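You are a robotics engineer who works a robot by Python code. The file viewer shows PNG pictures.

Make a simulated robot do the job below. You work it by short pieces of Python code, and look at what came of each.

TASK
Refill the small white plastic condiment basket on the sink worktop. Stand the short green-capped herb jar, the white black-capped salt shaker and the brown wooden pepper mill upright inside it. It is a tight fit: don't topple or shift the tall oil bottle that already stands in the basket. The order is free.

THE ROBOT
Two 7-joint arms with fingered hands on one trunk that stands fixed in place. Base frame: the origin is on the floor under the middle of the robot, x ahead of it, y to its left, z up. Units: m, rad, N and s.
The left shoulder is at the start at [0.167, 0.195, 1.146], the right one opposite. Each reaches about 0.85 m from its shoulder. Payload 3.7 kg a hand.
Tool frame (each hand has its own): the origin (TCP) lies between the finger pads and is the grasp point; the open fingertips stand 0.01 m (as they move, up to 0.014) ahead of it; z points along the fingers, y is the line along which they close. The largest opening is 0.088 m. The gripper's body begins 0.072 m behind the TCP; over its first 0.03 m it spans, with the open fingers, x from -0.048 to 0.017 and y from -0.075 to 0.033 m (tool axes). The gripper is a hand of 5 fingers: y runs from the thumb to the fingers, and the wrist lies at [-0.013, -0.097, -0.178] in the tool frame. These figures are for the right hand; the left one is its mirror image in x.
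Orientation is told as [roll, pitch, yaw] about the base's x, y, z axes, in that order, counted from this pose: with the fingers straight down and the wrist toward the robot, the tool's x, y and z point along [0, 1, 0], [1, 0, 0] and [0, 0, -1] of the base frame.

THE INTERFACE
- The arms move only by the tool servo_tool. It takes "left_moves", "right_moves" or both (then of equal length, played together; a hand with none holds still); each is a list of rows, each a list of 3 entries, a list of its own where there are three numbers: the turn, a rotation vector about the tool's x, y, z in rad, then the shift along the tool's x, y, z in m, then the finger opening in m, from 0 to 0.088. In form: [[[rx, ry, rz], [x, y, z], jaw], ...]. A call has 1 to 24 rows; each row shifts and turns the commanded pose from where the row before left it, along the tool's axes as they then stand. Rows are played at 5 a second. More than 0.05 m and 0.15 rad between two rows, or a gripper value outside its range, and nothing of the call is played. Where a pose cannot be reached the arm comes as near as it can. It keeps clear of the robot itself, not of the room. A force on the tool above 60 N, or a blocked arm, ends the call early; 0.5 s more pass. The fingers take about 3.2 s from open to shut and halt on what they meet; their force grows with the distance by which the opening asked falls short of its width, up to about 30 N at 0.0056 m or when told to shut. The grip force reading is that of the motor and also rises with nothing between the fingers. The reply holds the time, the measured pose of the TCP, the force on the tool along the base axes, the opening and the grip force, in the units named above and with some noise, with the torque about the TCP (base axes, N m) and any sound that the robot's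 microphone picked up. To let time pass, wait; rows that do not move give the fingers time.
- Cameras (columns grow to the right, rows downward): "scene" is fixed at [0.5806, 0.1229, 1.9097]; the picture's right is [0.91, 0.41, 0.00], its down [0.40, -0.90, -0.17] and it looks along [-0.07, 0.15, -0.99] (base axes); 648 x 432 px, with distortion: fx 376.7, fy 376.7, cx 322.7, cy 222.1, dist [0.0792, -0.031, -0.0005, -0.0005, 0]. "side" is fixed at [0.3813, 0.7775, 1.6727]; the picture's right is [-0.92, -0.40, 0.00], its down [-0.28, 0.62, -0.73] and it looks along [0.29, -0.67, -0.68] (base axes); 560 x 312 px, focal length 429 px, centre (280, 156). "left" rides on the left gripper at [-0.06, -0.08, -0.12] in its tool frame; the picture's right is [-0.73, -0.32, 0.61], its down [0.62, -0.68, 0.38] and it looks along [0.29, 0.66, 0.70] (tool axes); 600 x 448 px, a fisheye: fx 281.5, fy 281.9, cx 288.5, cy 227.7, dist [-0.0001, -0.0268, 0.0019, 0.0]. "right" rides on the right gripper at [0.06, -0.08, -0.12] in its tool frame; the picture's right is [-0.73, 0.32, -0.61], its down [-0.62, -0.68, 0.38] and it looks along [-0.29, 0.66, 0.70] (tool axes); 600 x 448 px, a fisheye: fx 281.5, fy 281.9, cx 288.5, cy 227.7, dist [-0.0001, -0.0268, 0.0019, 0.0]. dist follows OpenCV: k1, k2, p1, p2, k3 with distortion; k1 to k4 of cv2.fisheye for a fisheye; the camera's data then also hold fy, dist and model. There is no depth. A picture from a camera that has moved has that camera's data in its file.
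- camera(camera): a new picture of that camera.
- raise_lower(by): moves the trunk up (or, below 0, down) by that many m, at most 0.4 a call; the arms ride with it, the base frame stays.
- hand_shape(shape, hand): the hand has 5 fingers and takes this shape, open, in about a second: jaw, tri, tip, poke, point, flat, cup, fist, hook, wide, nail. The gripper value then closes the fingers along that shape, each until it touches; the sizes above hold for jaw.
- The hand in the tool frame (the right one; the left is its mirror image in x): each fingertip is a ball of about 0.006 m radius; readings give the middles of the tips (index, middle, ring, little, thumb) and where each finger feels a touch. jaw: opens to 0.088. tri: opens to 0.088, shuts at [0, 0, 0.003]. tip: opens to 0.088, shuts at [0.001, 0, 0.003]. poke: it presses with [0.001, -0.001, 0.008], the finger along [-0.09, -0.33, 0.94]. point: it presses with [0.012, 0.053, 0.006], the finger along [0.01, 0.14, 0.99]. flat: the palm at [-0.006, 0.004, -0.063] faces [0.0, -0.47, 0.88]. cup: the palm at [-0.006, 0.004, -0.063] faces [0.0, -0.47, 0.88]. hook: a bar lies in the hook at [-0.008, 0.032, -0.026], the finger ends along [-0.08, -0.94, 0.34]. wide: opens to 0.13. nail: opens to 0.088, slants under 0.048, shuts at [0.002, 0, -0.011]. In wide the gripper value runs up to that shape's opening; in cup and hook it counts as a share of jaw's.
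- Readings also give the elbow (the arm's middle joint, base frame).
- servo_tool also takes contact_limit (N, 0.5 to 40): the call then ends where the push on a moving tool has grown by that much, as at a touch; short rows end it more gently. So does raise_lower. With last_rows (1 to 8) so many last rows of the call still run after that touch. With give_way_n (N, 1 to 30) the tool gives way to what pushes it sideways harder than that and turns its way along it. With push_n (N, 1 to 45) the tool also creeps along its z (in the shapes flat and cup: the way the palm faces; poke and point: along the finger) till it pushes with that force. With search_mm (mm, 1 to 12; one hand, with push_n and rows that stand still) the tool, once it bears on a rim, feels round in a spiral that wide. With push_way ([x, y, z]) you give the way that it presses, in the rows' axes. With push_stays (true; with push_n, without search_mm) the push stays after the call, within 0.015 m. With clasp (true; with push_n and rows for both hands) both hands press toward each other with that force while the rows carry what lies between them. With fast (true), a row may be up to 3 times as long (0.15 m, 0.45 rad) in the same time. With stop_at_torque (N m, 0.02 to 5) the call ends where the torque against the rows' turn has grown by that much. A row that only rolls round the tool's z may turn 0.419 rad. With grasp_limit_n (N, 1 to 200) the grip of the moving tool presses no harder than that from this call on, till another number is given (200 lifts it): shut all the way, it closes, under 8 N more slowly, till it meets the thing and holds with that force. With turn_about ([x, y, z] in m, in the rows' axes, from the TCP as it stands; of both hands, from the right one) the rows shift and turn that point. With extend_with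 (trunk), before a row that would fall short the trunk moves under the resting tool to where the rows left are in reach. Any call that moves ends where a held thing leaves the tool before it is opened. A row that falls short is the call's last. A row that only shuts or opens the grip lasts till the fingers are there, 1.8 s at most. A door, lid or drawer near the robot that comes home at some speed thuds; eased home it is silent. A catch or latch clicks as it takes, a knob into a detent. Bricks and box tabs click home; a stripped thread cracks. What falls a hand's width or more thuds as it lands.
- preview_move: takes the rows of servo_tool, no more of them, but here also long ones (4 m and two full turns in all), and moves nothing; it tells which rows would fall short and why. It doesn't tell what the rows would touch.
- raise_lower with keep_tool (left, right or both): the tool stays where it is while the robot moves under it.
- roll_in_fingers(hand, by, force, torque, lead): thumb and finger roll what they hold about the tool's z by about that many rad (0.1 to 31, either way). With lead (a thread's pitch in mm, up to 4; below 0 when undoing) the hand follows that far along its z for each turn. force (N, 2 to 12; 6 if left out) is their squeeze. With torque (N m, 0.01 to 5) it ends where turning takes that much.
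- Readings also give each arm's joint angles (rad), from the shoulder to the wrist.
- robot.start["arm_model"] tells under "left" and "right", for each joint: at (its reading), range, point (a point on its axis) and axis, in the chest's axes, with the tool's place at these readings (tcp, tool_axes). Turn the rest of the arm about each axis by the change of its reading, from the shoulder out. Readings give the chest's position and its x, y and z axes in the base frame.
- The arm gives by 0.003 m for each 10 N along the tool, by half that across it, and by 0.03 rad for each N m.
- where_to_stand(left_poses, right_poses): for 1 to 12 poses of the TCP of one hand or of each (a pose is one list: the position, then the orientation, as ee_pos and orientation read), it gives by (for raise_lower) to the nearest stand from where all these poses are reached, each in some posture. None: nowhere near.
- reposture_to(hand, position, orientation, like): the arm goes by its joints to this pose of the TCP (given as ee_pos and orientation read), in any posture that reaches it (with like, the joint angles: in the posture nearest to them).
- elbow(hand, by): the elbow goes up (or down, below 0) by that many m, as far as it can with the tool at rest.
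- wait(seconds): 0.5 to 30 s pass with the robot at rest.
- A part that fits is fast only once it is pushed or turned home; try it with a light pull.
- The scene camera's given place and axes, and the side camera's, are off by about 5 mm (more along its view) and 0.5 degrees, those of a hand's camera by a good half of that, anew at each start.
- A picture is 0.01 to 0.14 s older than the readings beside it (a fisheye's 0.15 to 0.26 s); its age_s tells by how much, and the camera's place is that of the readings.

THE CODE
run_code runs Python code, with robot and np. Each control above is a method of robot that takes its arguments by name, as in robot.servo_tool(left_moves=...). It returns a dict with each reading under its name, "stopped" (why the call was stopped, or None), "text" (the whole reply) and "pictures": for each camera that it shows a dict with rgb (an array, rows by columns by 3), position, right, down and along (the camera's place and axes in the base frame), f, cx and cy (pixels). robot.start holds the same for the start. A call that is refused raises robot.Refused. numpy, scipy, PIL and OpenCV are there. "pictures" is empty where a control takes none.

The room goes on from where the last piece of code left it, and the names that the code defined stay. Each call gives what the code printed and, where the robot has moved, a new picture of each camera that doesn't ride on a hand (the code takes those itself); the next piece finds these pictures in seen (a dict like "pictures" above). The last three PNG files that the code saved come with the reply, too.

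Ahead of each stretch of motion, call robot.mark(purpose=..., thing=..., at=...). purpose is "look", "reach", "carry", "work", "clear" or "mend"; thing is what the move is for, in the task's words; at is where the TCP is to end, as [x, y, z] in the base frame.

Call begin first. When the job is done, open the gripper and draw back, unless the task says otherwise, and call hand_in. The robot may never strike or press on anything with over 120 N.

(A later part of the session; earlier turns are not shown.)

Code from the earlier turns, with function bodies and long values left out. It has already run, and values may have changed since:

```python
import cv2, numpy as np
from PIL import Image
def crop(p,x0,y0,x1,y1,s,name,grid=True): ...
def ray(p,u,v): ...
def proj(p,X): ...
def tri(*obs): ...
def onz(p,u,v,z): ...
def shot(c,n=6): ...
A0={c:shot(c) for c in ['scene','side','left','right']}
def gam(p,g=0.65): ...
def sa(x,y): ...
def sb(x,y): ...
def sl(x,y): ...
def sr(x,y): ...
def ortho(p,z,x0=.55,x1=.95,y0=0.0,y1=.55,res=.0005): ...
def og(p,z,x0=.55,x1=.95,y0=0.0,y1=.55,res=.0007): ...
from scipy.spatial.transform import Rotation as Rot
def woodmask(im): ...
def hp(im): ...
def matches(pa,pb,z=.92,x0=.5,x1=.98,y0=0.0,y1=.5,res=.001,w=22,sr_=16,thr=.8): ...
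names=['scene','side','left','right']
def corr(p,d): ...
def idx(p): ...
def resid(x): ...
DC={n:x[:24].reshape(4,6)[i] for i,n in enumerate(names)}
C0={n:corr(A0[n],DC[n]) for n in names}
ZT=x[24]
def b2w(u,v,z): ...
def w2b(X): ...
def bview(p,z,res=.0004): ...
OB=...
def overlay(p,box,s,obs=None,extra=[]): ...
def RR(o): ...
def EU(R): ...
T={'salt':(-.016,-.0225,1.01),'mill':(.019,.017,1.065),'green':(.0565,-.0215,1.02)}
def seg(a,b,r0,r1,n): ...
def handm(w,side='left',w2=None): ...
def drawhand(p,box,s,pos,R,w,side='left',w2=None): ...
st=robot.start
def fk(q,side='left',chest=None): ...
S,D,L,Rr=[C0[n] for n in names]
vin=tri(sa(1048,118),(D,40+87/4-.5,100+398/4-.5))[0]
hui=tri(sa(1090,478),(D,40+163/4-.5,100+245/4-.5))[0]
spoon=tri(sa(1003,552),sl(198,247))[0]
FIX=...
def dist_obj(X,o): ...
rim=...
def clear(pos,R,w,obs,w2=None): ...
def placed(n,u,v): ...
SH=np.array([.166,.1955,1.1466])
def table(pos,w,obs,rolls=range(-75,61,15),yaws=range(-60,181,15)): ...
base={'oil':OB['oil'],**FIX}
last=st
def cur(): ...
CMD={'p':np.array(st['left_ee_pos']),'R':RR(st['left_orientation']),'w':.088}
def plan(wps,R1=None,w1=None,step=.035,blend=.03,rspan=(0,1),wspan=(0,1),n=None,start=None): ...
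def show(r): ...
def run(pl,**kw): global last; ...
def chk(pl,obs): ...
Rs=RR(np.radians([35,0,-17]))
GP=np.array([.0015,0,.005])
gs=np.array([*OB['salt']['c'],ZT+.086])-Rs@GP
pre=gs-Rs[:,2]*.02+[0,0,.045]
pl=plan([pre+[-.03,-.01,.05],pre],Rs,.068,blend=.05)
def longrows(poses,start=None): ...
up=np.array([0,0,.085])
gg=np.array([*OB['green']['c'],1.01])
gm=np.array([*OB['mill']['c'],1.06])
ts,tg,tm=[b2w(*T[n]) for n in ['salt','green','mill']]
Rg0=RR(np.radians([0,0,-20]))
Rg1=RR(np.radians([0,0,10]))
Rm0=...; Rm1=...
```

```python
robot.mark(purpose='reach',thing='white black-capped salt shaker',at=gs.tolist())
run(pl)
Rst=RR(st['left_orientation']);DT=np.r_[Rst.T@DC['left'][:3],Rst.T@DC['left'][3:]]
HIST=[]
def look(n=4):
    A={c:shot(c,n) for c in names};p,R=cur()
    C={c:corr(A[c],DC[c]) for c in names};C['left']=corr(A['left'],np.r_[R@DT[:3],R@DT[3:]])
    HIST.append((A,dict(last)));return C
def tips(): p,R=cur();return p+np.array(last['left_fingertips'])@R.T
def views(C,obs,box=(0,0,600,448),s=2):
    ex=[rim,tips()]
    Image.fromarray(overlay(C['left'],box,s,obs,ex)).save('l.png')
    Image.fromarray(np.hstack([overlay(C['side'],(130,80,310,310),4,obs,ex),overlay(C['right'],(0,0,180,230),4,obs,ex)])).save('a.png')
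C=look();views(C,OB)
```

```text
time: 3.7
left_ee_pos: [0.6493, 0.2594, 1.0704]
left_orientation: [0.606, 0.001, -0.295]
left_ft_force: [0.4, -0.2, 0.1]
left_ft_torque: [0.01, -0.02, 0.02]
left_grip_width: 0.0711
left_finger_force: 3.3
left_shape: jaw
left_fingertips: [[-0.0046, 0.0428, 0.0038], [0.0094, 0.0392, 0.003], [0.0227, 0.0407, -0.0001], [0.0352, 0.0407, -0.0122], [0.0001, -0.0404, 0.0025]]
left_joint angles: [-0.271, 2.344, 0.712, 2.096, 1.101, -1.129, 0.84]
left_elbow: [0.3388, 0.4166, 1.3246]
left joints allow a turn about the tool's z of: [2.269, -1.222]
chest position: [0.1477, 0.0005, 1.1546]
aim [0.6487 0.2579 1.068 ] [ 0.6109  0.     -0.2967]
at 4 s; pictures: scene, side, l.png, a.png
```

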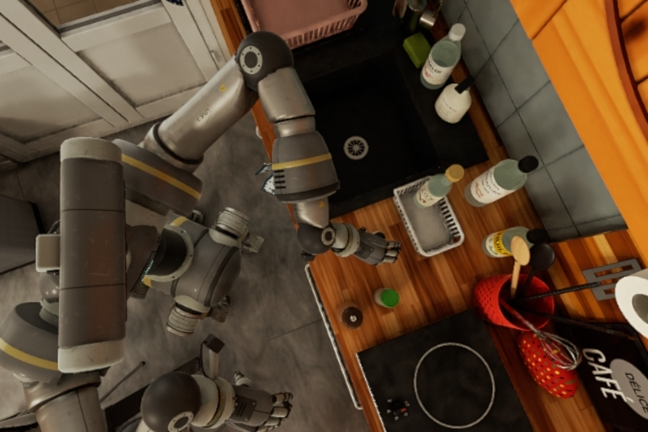

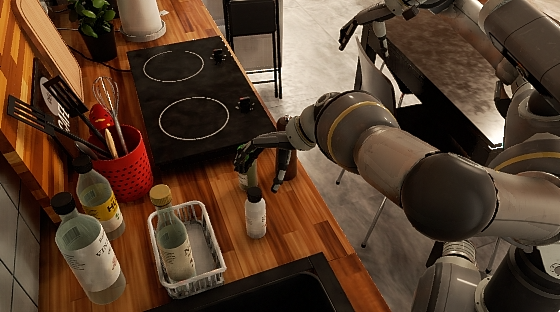

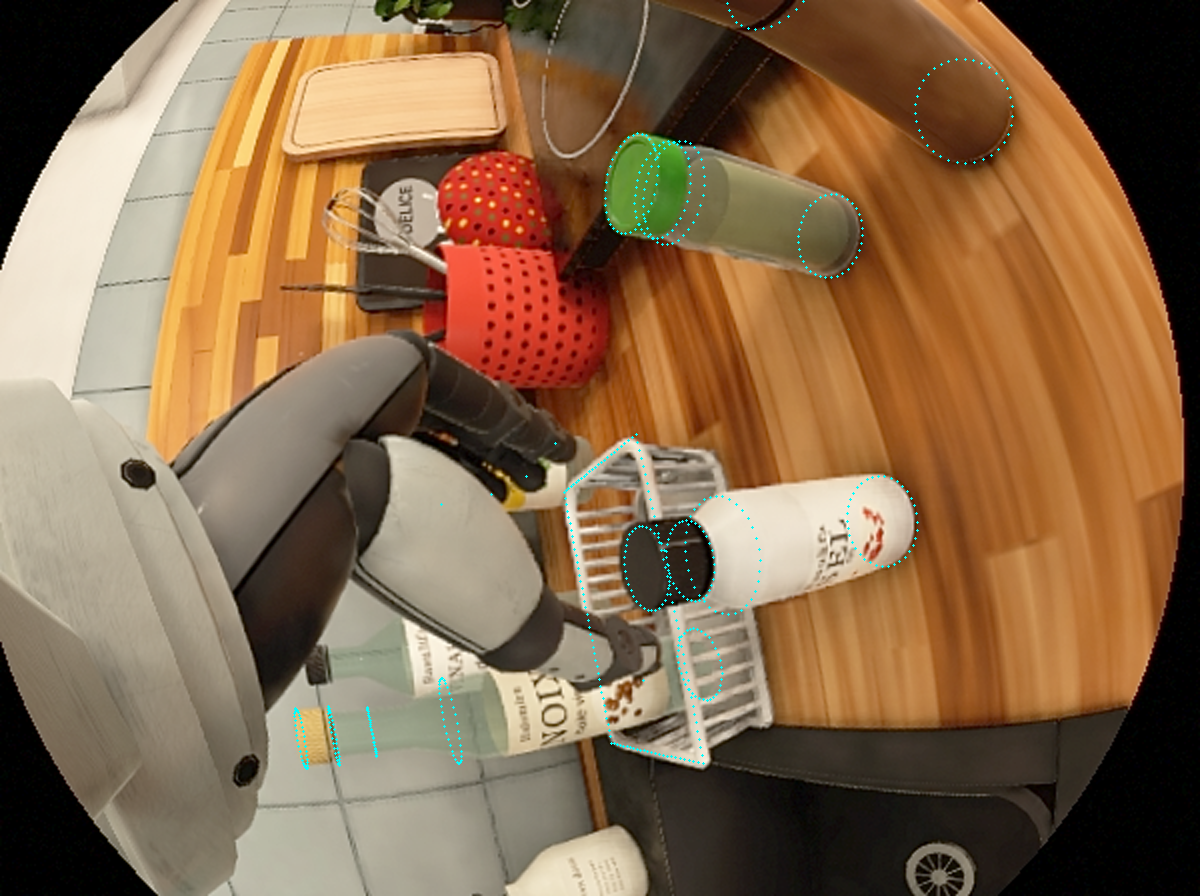

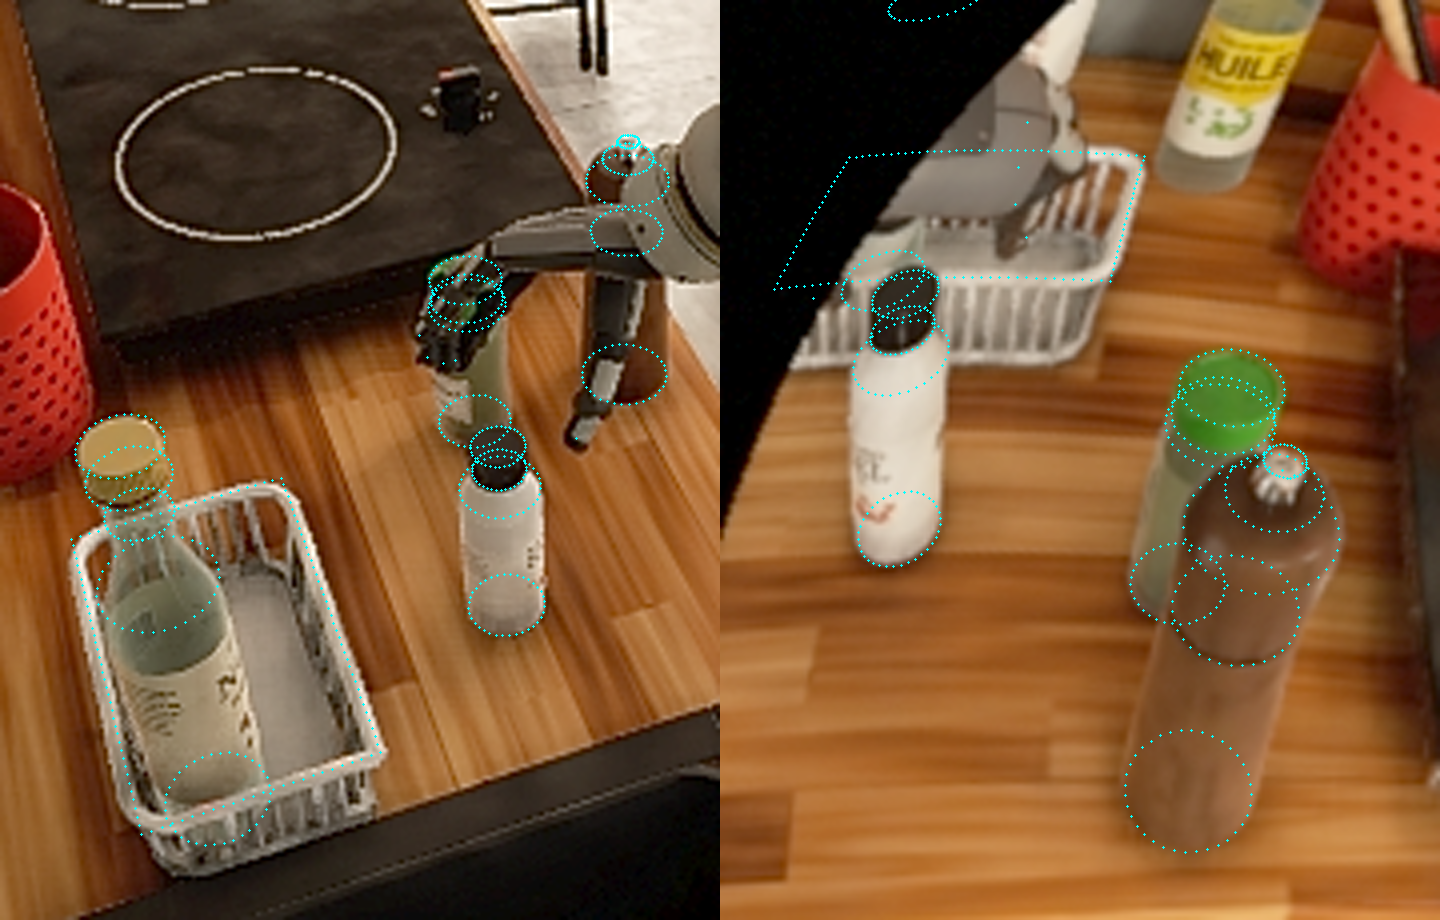

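```python
r=robot.camera(camera='left');print(r.keys(),r['text'])
def camR(p):return np.stack([p['right'],p['down'],p['along']],1)
Rtc=Rst.T@camR(A0['left']);ptc=Rst.T@(A0['left']['position']-np.array(st['left_ee_pos']));print(ptc)
def tcp_from(p):
    R=Rot.from_matrix(camR(p)@Rtc.T).as_matrix();return p['position']-R@ptc,R
for p in [HIST[-1][0]['left'],r['pictures']['left'],robot.camera(camera='left')['pictures']['left']]:
    a,b=tcp_from(p);print(a,EU(b))
C=look();Image.fromarray(overlay(C['left'],(240,190,480,400),5,OB,[rim,tips()])).save('l.png')
```

```text
dict_keys(['stopped', 'text', 'taken', 'pictures']) taken
[-0.0594 -0.0793 -0.1198]
[0.6487 0.2585 1.0695] [ 0.6046  0.0038 -0.2964]
[0.6487 0.2585 1.0695] [ 0.6046  0.0038 -0.2964]
[0.6487 0.2585 1.0695] [ 0.6046  0.0038 -0.2964]
at 4 s; pictures: l.png
```

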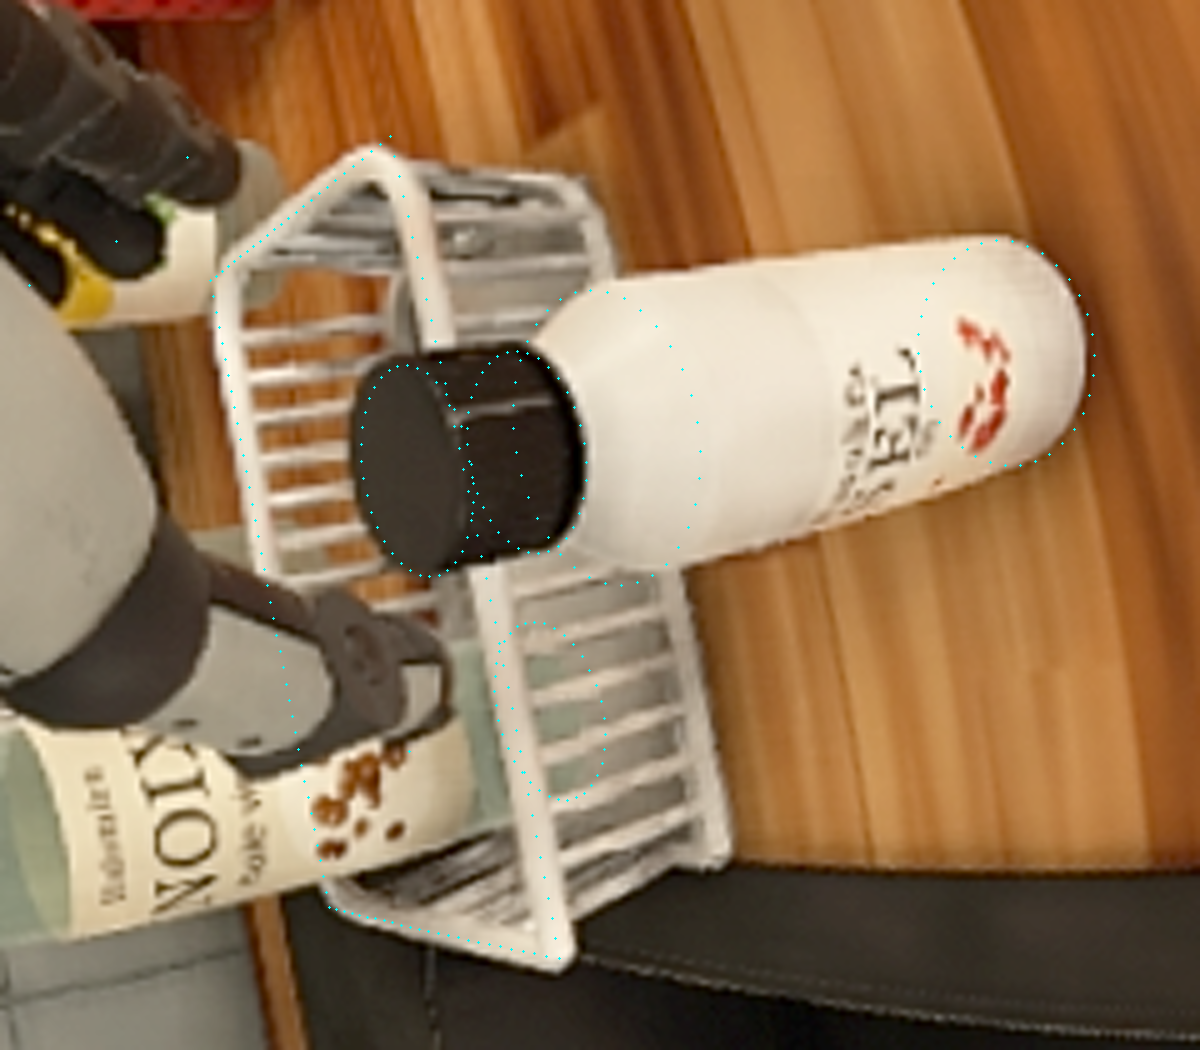

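```python
OB['salt']['c']=OB['salt']['c']+[.0004,-.0006]
GP=np.array([.0012,0,.003])
gs=np.array([*OB['salt']['c'],ZT+.086])-Rs@GP
robot.mark(purpose='reach',thing='white black-capped salt shaker',at=gs.tolist())
run(plan([gs],w1=.056,n=6))
def hold(w,n):return ([[[0,0,0],[0,0,0],w]]*n,[(CMD['p'],CMD['R'],w)]*n)
print(tips())
if np.linalg.norm(cur()[0]-gs)<.004 and not last['stopped']:
    run(hold(.033,2),grasp_limit_n=15)
C=look();views(C,OB)
```

```text
time: 5.3
left_ee_pos: [0.6544, 0.2702, 1.0059]
left_orientation: [0.606, 0.001, -0.297]
left_ft_force: [-0.2, -0.1, -0.7]
left_ft_torque: [0.04, -0.02, 0.0]
left_grip_width: 0.0559
left_finger_force: 0.1
left_shape: jaw
left_fingertips: [[-0.0042, 0.034, 0.0048], [0.0093, 0.034, 0.0026], [0.0225, 0.0332, 0.0007], [0.0353, 0.0372, -0.0115], [0.0002, -0.0337, 0.0019]]
left_joint angles: [-0.401, 2.335, 0.651, 2.105, 0.911, -1.082, 0.967]
left_elbow: [0.3579, 0.424, 1.2981]
left joints allow a turn about the tool's z of: [2.443, -1.222]
chest position: [0.1473, 0.0004, 1.155]
aim [0.6529 0.2696 1.0052] [ 0.6109  0.     -0.2967]
[[0.6867 0.2596 0.9995]
 [0.6896 0.269  1.009 ]
 [0.6917 0.2785 1.0181]
 [0.6966 0.2808 1.0354]
 [0.6225 0.2813 1.0045]]
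time: 7.0
left_ee_pos: [0.6543, 0.2702, 1.0062]
left_orientation: [0.606, 0.001, -0.295]
left_ft_force: [-0.8, 0.5, 0.7]
left_mean force: [-0.04, -0.05, 0.35]
left_ft_torque: [0.0, -0.02, -0.02]
left_grip_width: 0.0334
left_finger_force: 5.0
left_shape: jaw
left_fingertips: [[-0.0051, 0.0237, 0.0038], [0.0095, 0.0227, 0.0029], [0.0224, 0.0166, 0.0], [0.0346, 0.0188, -0.0107], [0.0003, -0.0243, 0.0032]]
left_touch: [[-0.0025, 0.0205, 0.0035], [0.0064, 0.0197, 0.0046], -, -, [0.0002, -0.0206, 0.0024]]
left_joint angles: [-0.4, 2.335, 0.653, 2.105, 0.911, -1.082, 0.967]
left_elbow: [0.3608, 0.4203, 1.2969]
left joints allow a turn about the tool's z of: [2.443, -1.222]
chest position: [0.1473, 0.0001, 1.1551]
aim [0.6529 0.2696 1.0052] [ 0.6109  0.     -0.2967]
at 7 s; pictures: scene, side, l.png, a.png
```

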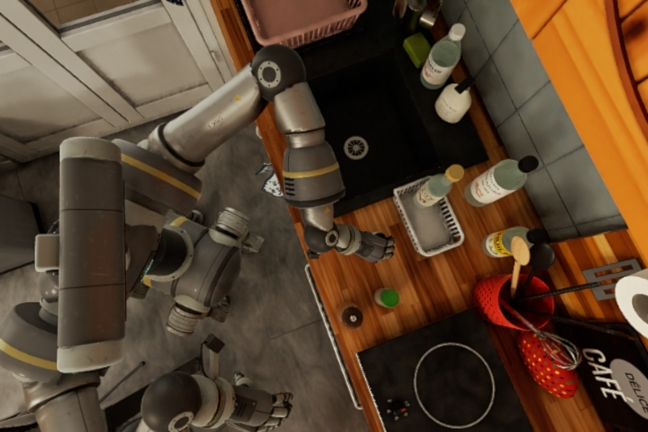

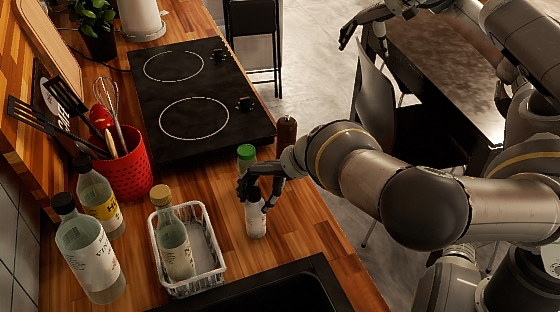

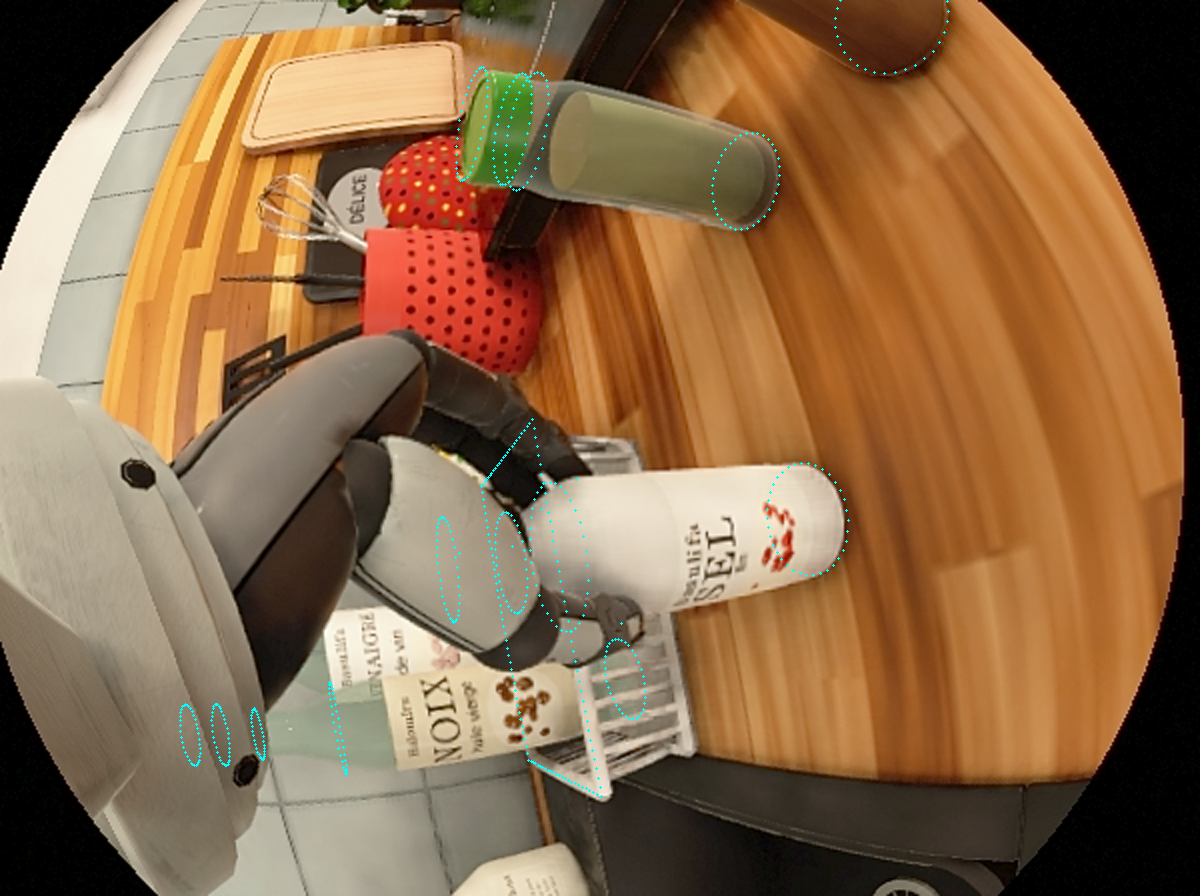

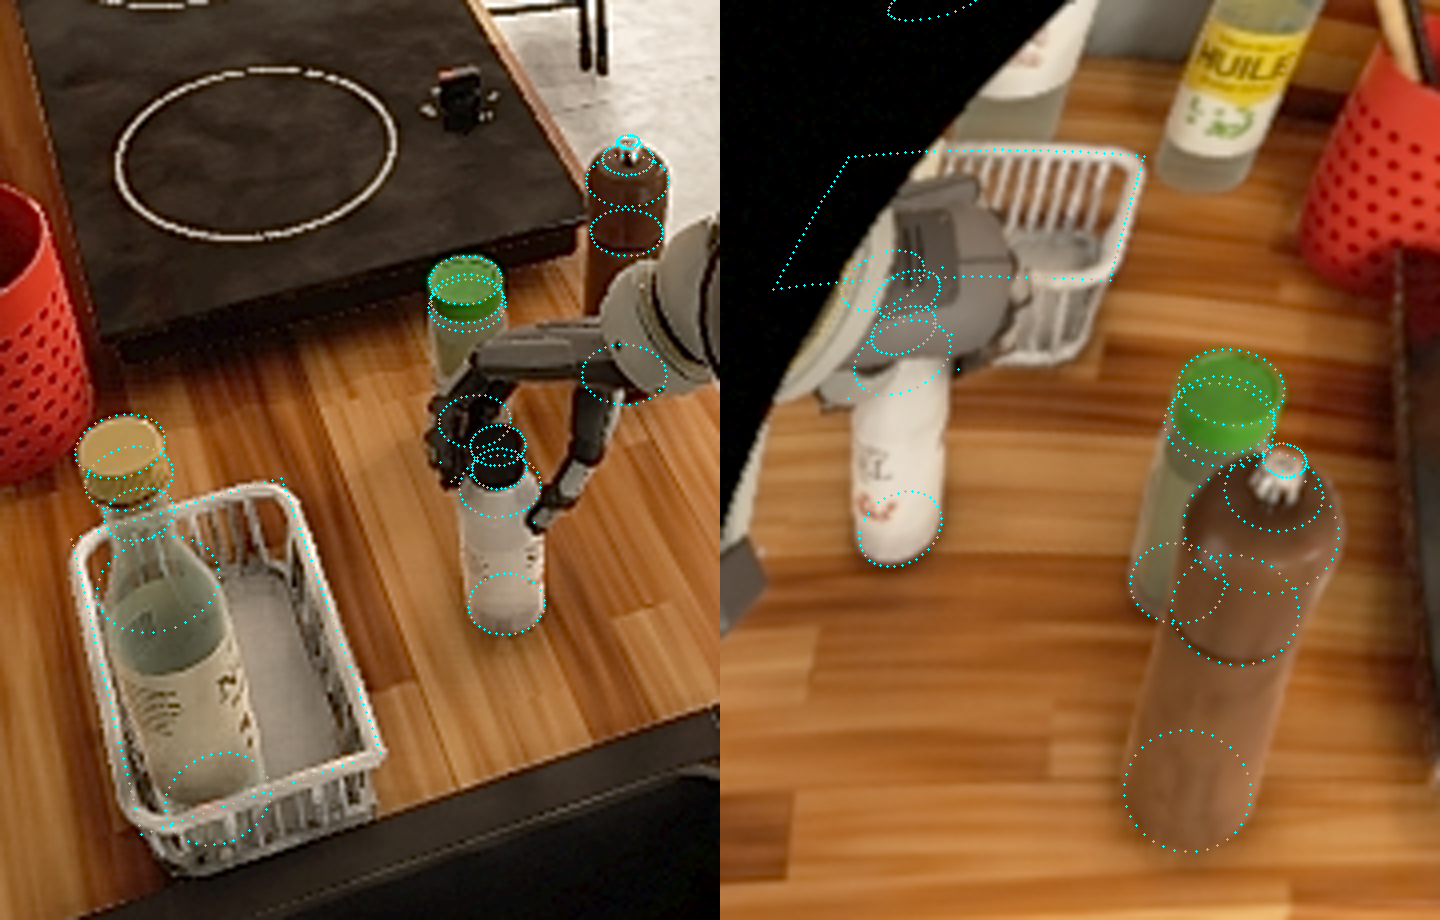

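```python
def attach(n):
    p,R=cur();return dict(n=n,b=R.T@(np.array([*OB[n]['c'],ZT])-p),a=R.T@np.array([0,0,1.]))
HELD=attach('salt');print(HELD)
def heldpts(H=None):
    H=H or HELD;p,R=cur();b=p+R@H['b'];a=R@H['a'];e1=np.cross(a,[0,1,0]);e1/=np.linalg.norm(e1);e2=np.cross(a,e1);t=np.linspace(0,2*np.pi,36,endpoint=False)[:,None]
    return [b+a*h+r*(np.cos(t)*e1+np.sin(t)*e2) for h,r in OB[H['n']]['prof']]
def views(C,obs,box=(0,0,600,448),s=2,held=False):
    ex=[rim,tips()]+(heldpts() if held else [])
    if held: obs={k:v for k,v in obs.items() if k!=HELD['n']}
    Image.fromarray(overlay(C['left'],box,s,obs,ex)).save('l.png')
    Image.fromarray(np.hstack([overlay(C['side'],(130,110,290,310),5,obs,ex),overlay(C['right'],(0,0,140,200),5,obs,ex)])).save('a.png')
CMD['p']=cur()[0]
tgt=b2w(*T['salt'][:2],ZT+.003)-cur()[1]@HELD['b']
robot.mark(purpose='carry',thing='white black-capped salt shaker',at=tgt.tolist())
CMD['w']=.030
hov=tgt+[0,-.001,.078]
pl=plan([CMD['p']+[0,0,.088],hov],blend=.03,step=.03)
chk(pl,{k:v for k,v in {**OB,**FIX}.items() if k!='salt'})
h=hold(.030,1);pl=(h[0]+pl[0],h[1]+pl[1])
print(robot.preview_move(left_moves=pl[0])['text'])
run(pl)
C=look();views(C,OB,held=True)
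p,R=cur();print('bottom',w2b(p+R@HELD['b']),(p+R@HELD['b'])[2])
```

```text
{'n': 'salt', 'b': array([-0.0492, -0.0011,  0.074 ]), 'a': array([ 0.5696, -0.001 , -0.8219])}
min clearance (np.float64(0.018276753579510786), 'oil', 10) rows 11
every row is in reach
left fingertips at the last pose, as now bent (base frame): [[0.748, 0.372, 1.081], [0.751, 0.383, 1.09], [0.747, 0.393, 1.1], [0.75, 0.396, 1.116], [0.703, 0.389, 1.084]]
time: 9.9
left_ee_pos: [0.7256, 0.379, 1.088]
left_orientation: [0.611, -0.002, -0.293]
left_ft_force: [-1.0, -0.2, -2.5]
left_ft_torque: [0.02, -0.02, 0.01]
left_grip_width: 0.0316
left_finger_force: 9.4
left_shape: jaw
left_fingertips: [[-0.0051, 0.0237, 0.0038], [0.0095, 0.0227, 0.0029], [0.0228, 0.0162, -0.0004], [0.0345, 0.0167, -0.01], [0.0003, -0.0243, 0.0032]]
left_touch: [[-0.0043, 0.0206, 0.0042], [0.0078, 0.0188, 0.0044], -, -, [-0.0002, -0.0198, 0.0036]]
left_joint angles: [-0.305, 2.244, 0.641, 1.707, 1.21, -0.892, 0.403]
left_elbow: [0.3295, 0.4434, 1.2985]
left joints allow a turn about the tool's z of: [1.745, -1.92]
chest position: [0.1491, -0.0004, 1.1541]
aim [0.7258 0.3803 1.0872] [ 0.6109  0.     -0.2967]
bottom [-0.0145 -0.0238] 0.9991888039598078
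at 10 s; pictures: scene, side, l.png, a.png
```

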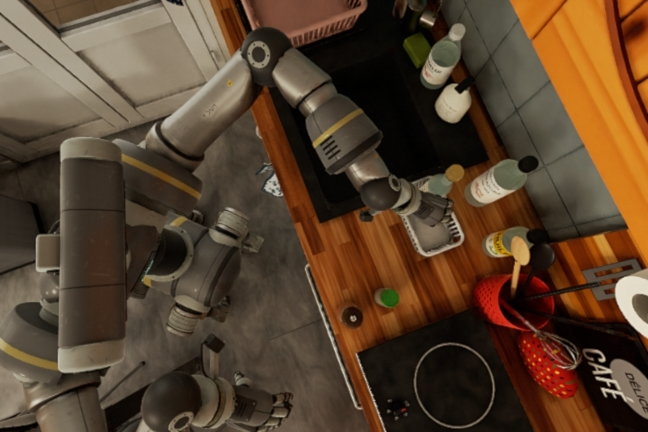

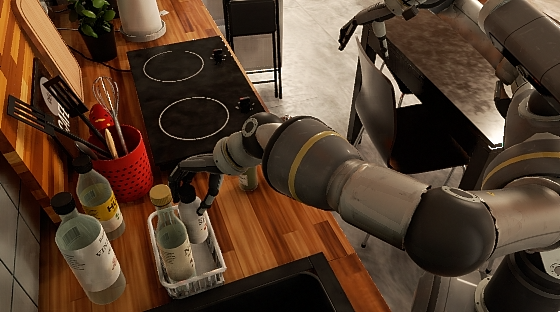

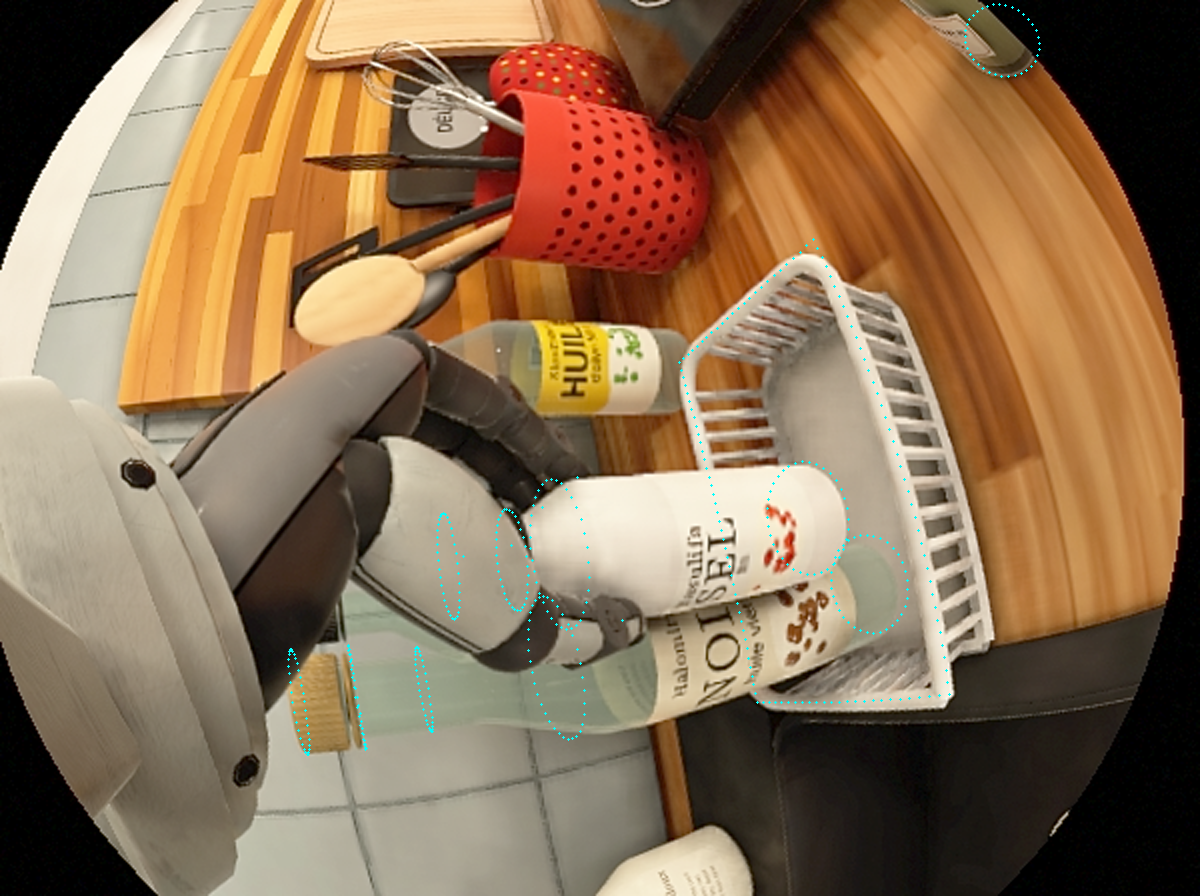

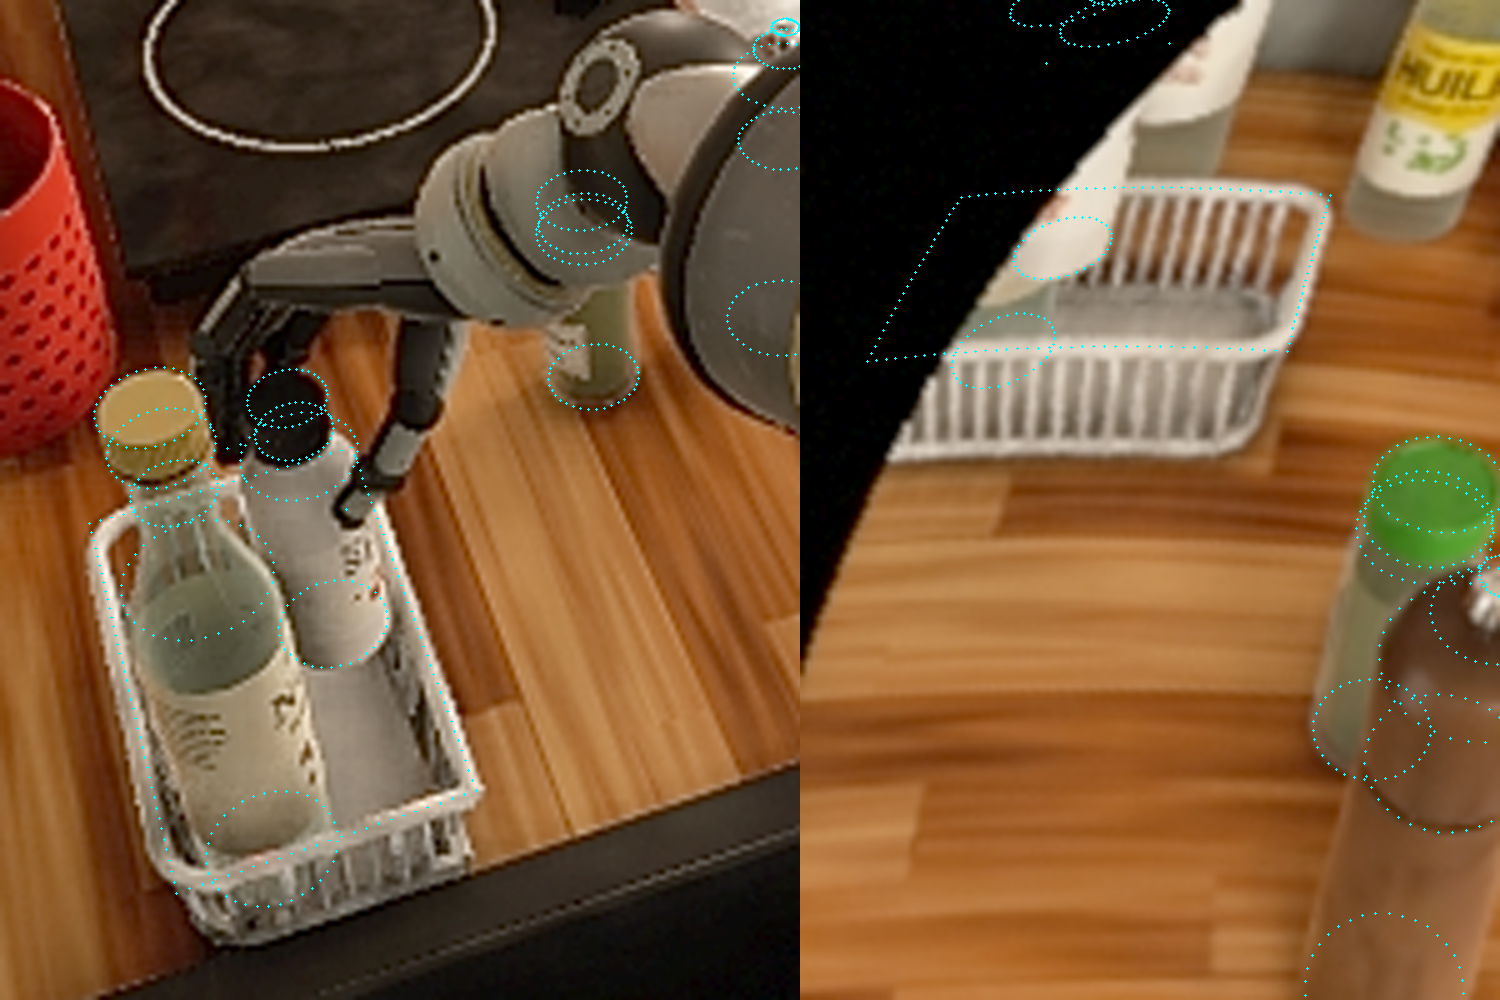

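```python
v=[bview(C['left'],z) for z in (.9174,.921,.976)]+[bview(C0['scene'],.921)]
Image.fromarray(np.vstack([np.hstack(v[:2]),np.hstack(v[2:])])).save('b.png')
a,b=tcp_from(HIST[-1][0]['left']);print(a,EU(b),w2b(a+b@HELD['b']))
crop(C['left'],330,110,510,370,4,'c.png')
```

```text
[0.7244 0.38   1.0875] [ 0.6082 -0.0022 -0.2944] [-0.0159 -0.024 ]
at 10 s; pictures: b.png, c.png
```

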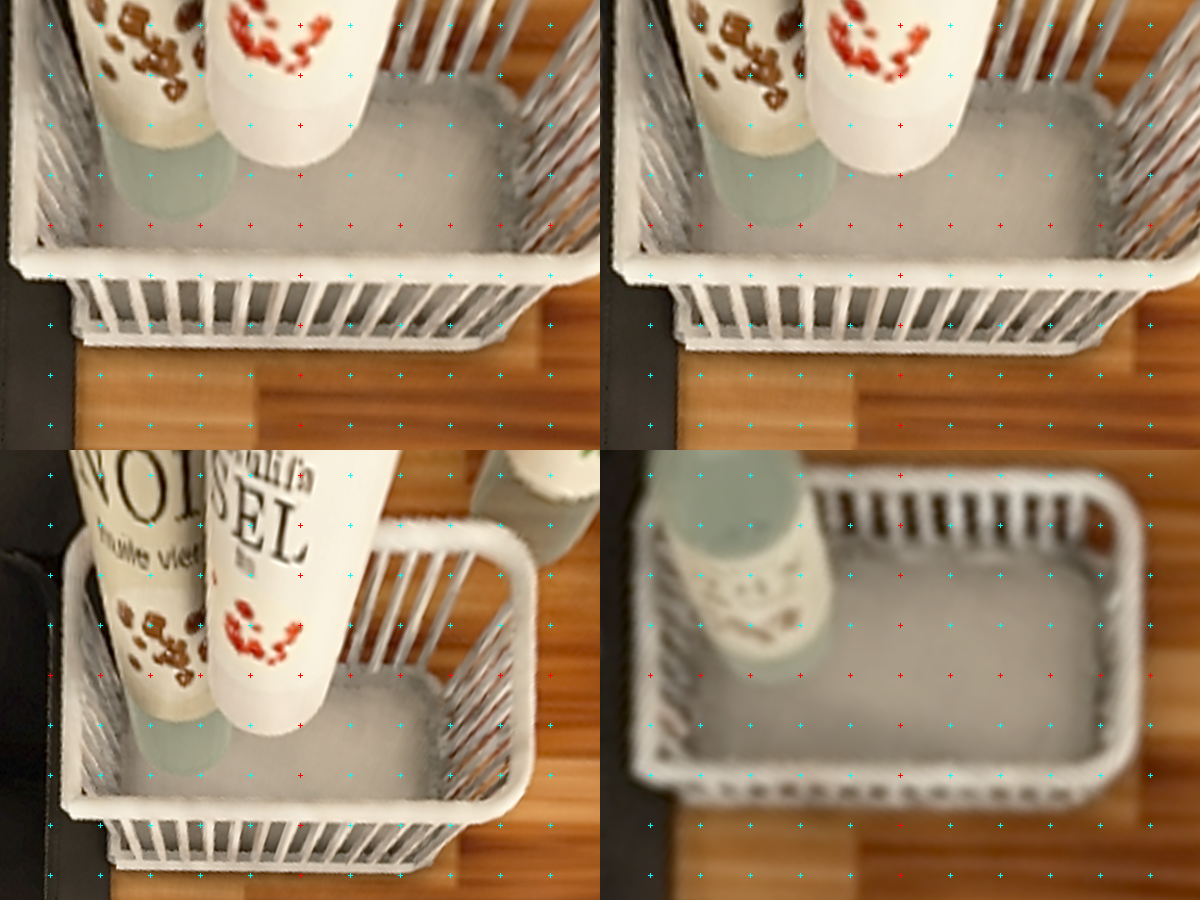

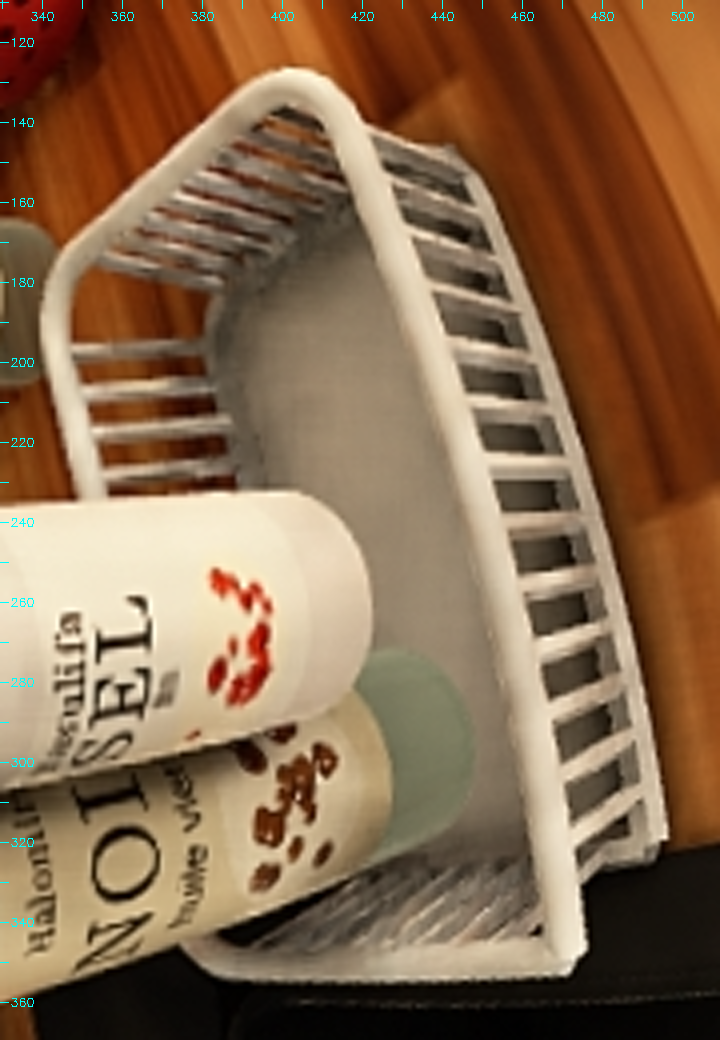

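```python
def resync(k=.5):
    a,b=tcp_from(HIST[-1][0]['left']);p=(a+cur()[0])/2;CMD['p']=CMD['p']+k*(p-CMD['p'])
resync()
tgt=b2w(-.0155,-.0225,ZT+.003)-cur()[1]@HELD['b']
robot.mark(purpose='carry',thing='white black-capped salt shaker',at=tgt.tolist())
run(plan([tgt+[0,0,.012]],step=.016))
if not last['stopped']:
    run(plan([tgt+[0,0,-.004]],n=7),contact_limit=2.5)
C=look();views(C,OB,held=True)
p,R=cur();print('bottom',w2b(p+R@HELD['b']),(p+R@HELD['b'])[2])
```

```text
time: 11.8
left_ee_pos: [0.7253, 0.3797, 1.0214]
left_orientation: [0.611, -0.003, -0.293]
left_ft_force: [-0.5, 0.2, -1.5]
left_ft_torque: [-0.04, 0.06, 0.01]
left_grip_width: 0.0324
left_finger_force: 13.1
left_shape: jaw
left_fingertips: [[-0.0045, 0.0239, 0.0017], [0.0091, 0.022, 0.0032], [0.0228, 0.0162, -0.0004], [0.0345, 0.0167, -0.01], [0.0003, -0.0243, 0.0032]]
left_touch: [[-0.0047, 0.0201, 0.0045], [0.0063, 0.0194, 0.0043], -, -, [-0.0002, -0.0199, 0.0032]]
left_joint angles: [-0.421, 2.231, 0.607, 1.744, 1.028, -0.827, 0.574]
left_elbow: [0.3438, 0.4448, 1.2758]
left joints allow a turn about the tool's z of: [1.92, -1.92]
chest position: [0.149, -0.0004, 1.1542]
aim [0.7258 0.3806 1.0212] [ 0.6109  0.     -0.2967]
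STOPPED stopped in row 6 (left hand): the force on the tool changed by as much as was asked; the commanded pose now lies on the row's line, as far along as the tool got
time: 13.4
left_ee_pos: [0.7253, 0.3814, 1.0116]
left_orientation: [0.613, -0.002, -0.292]
left_ft_force: [0.0, 0.6, -1.4]
left_ft_torque: [0.02, -0.01, 0.04]
left_grip_width: 0.0323
left_finger_force: 12.8
left_shape: jaw
left_fingertips: [[-0.0045, 0.0232, 0.0028], [0.0091, 0.022, 0.0032], [0.0228, 0.0162, -0.0004], [0.0345, 0.0167, -0.01], [-0.001, -0.0246, 0.001]]
left_touch: [[-0.0051, 0.0199, 0.0035], [0.007, 0.019, 0.0033], -, -, [-0.0012, -0.0209, 0.0029]]
left_joint angles: [-0.44, 2.232, 0.606, 1.744, 1.004, -0.819, 0.595]
left_elbow: [0.3459, 0.447, 1.2721]
left joints allow a turn about the tool's z of: [1.92, -1.92]
chest position: [0.1489, -0.0005, 1.1541]
stopped in row 6 (left hand): the force on the tool changed by as much as was asked; the commanded pose now lies on the row's line, as far along as the tool got
aim [0.7258 0.3806 1.0052] [ 0.6109  0.     -0.2967]
bottom [-0.0165 -0.0221] 0.922793348030261
at 13 s; pictures: scene, side, l.png, a.png
```

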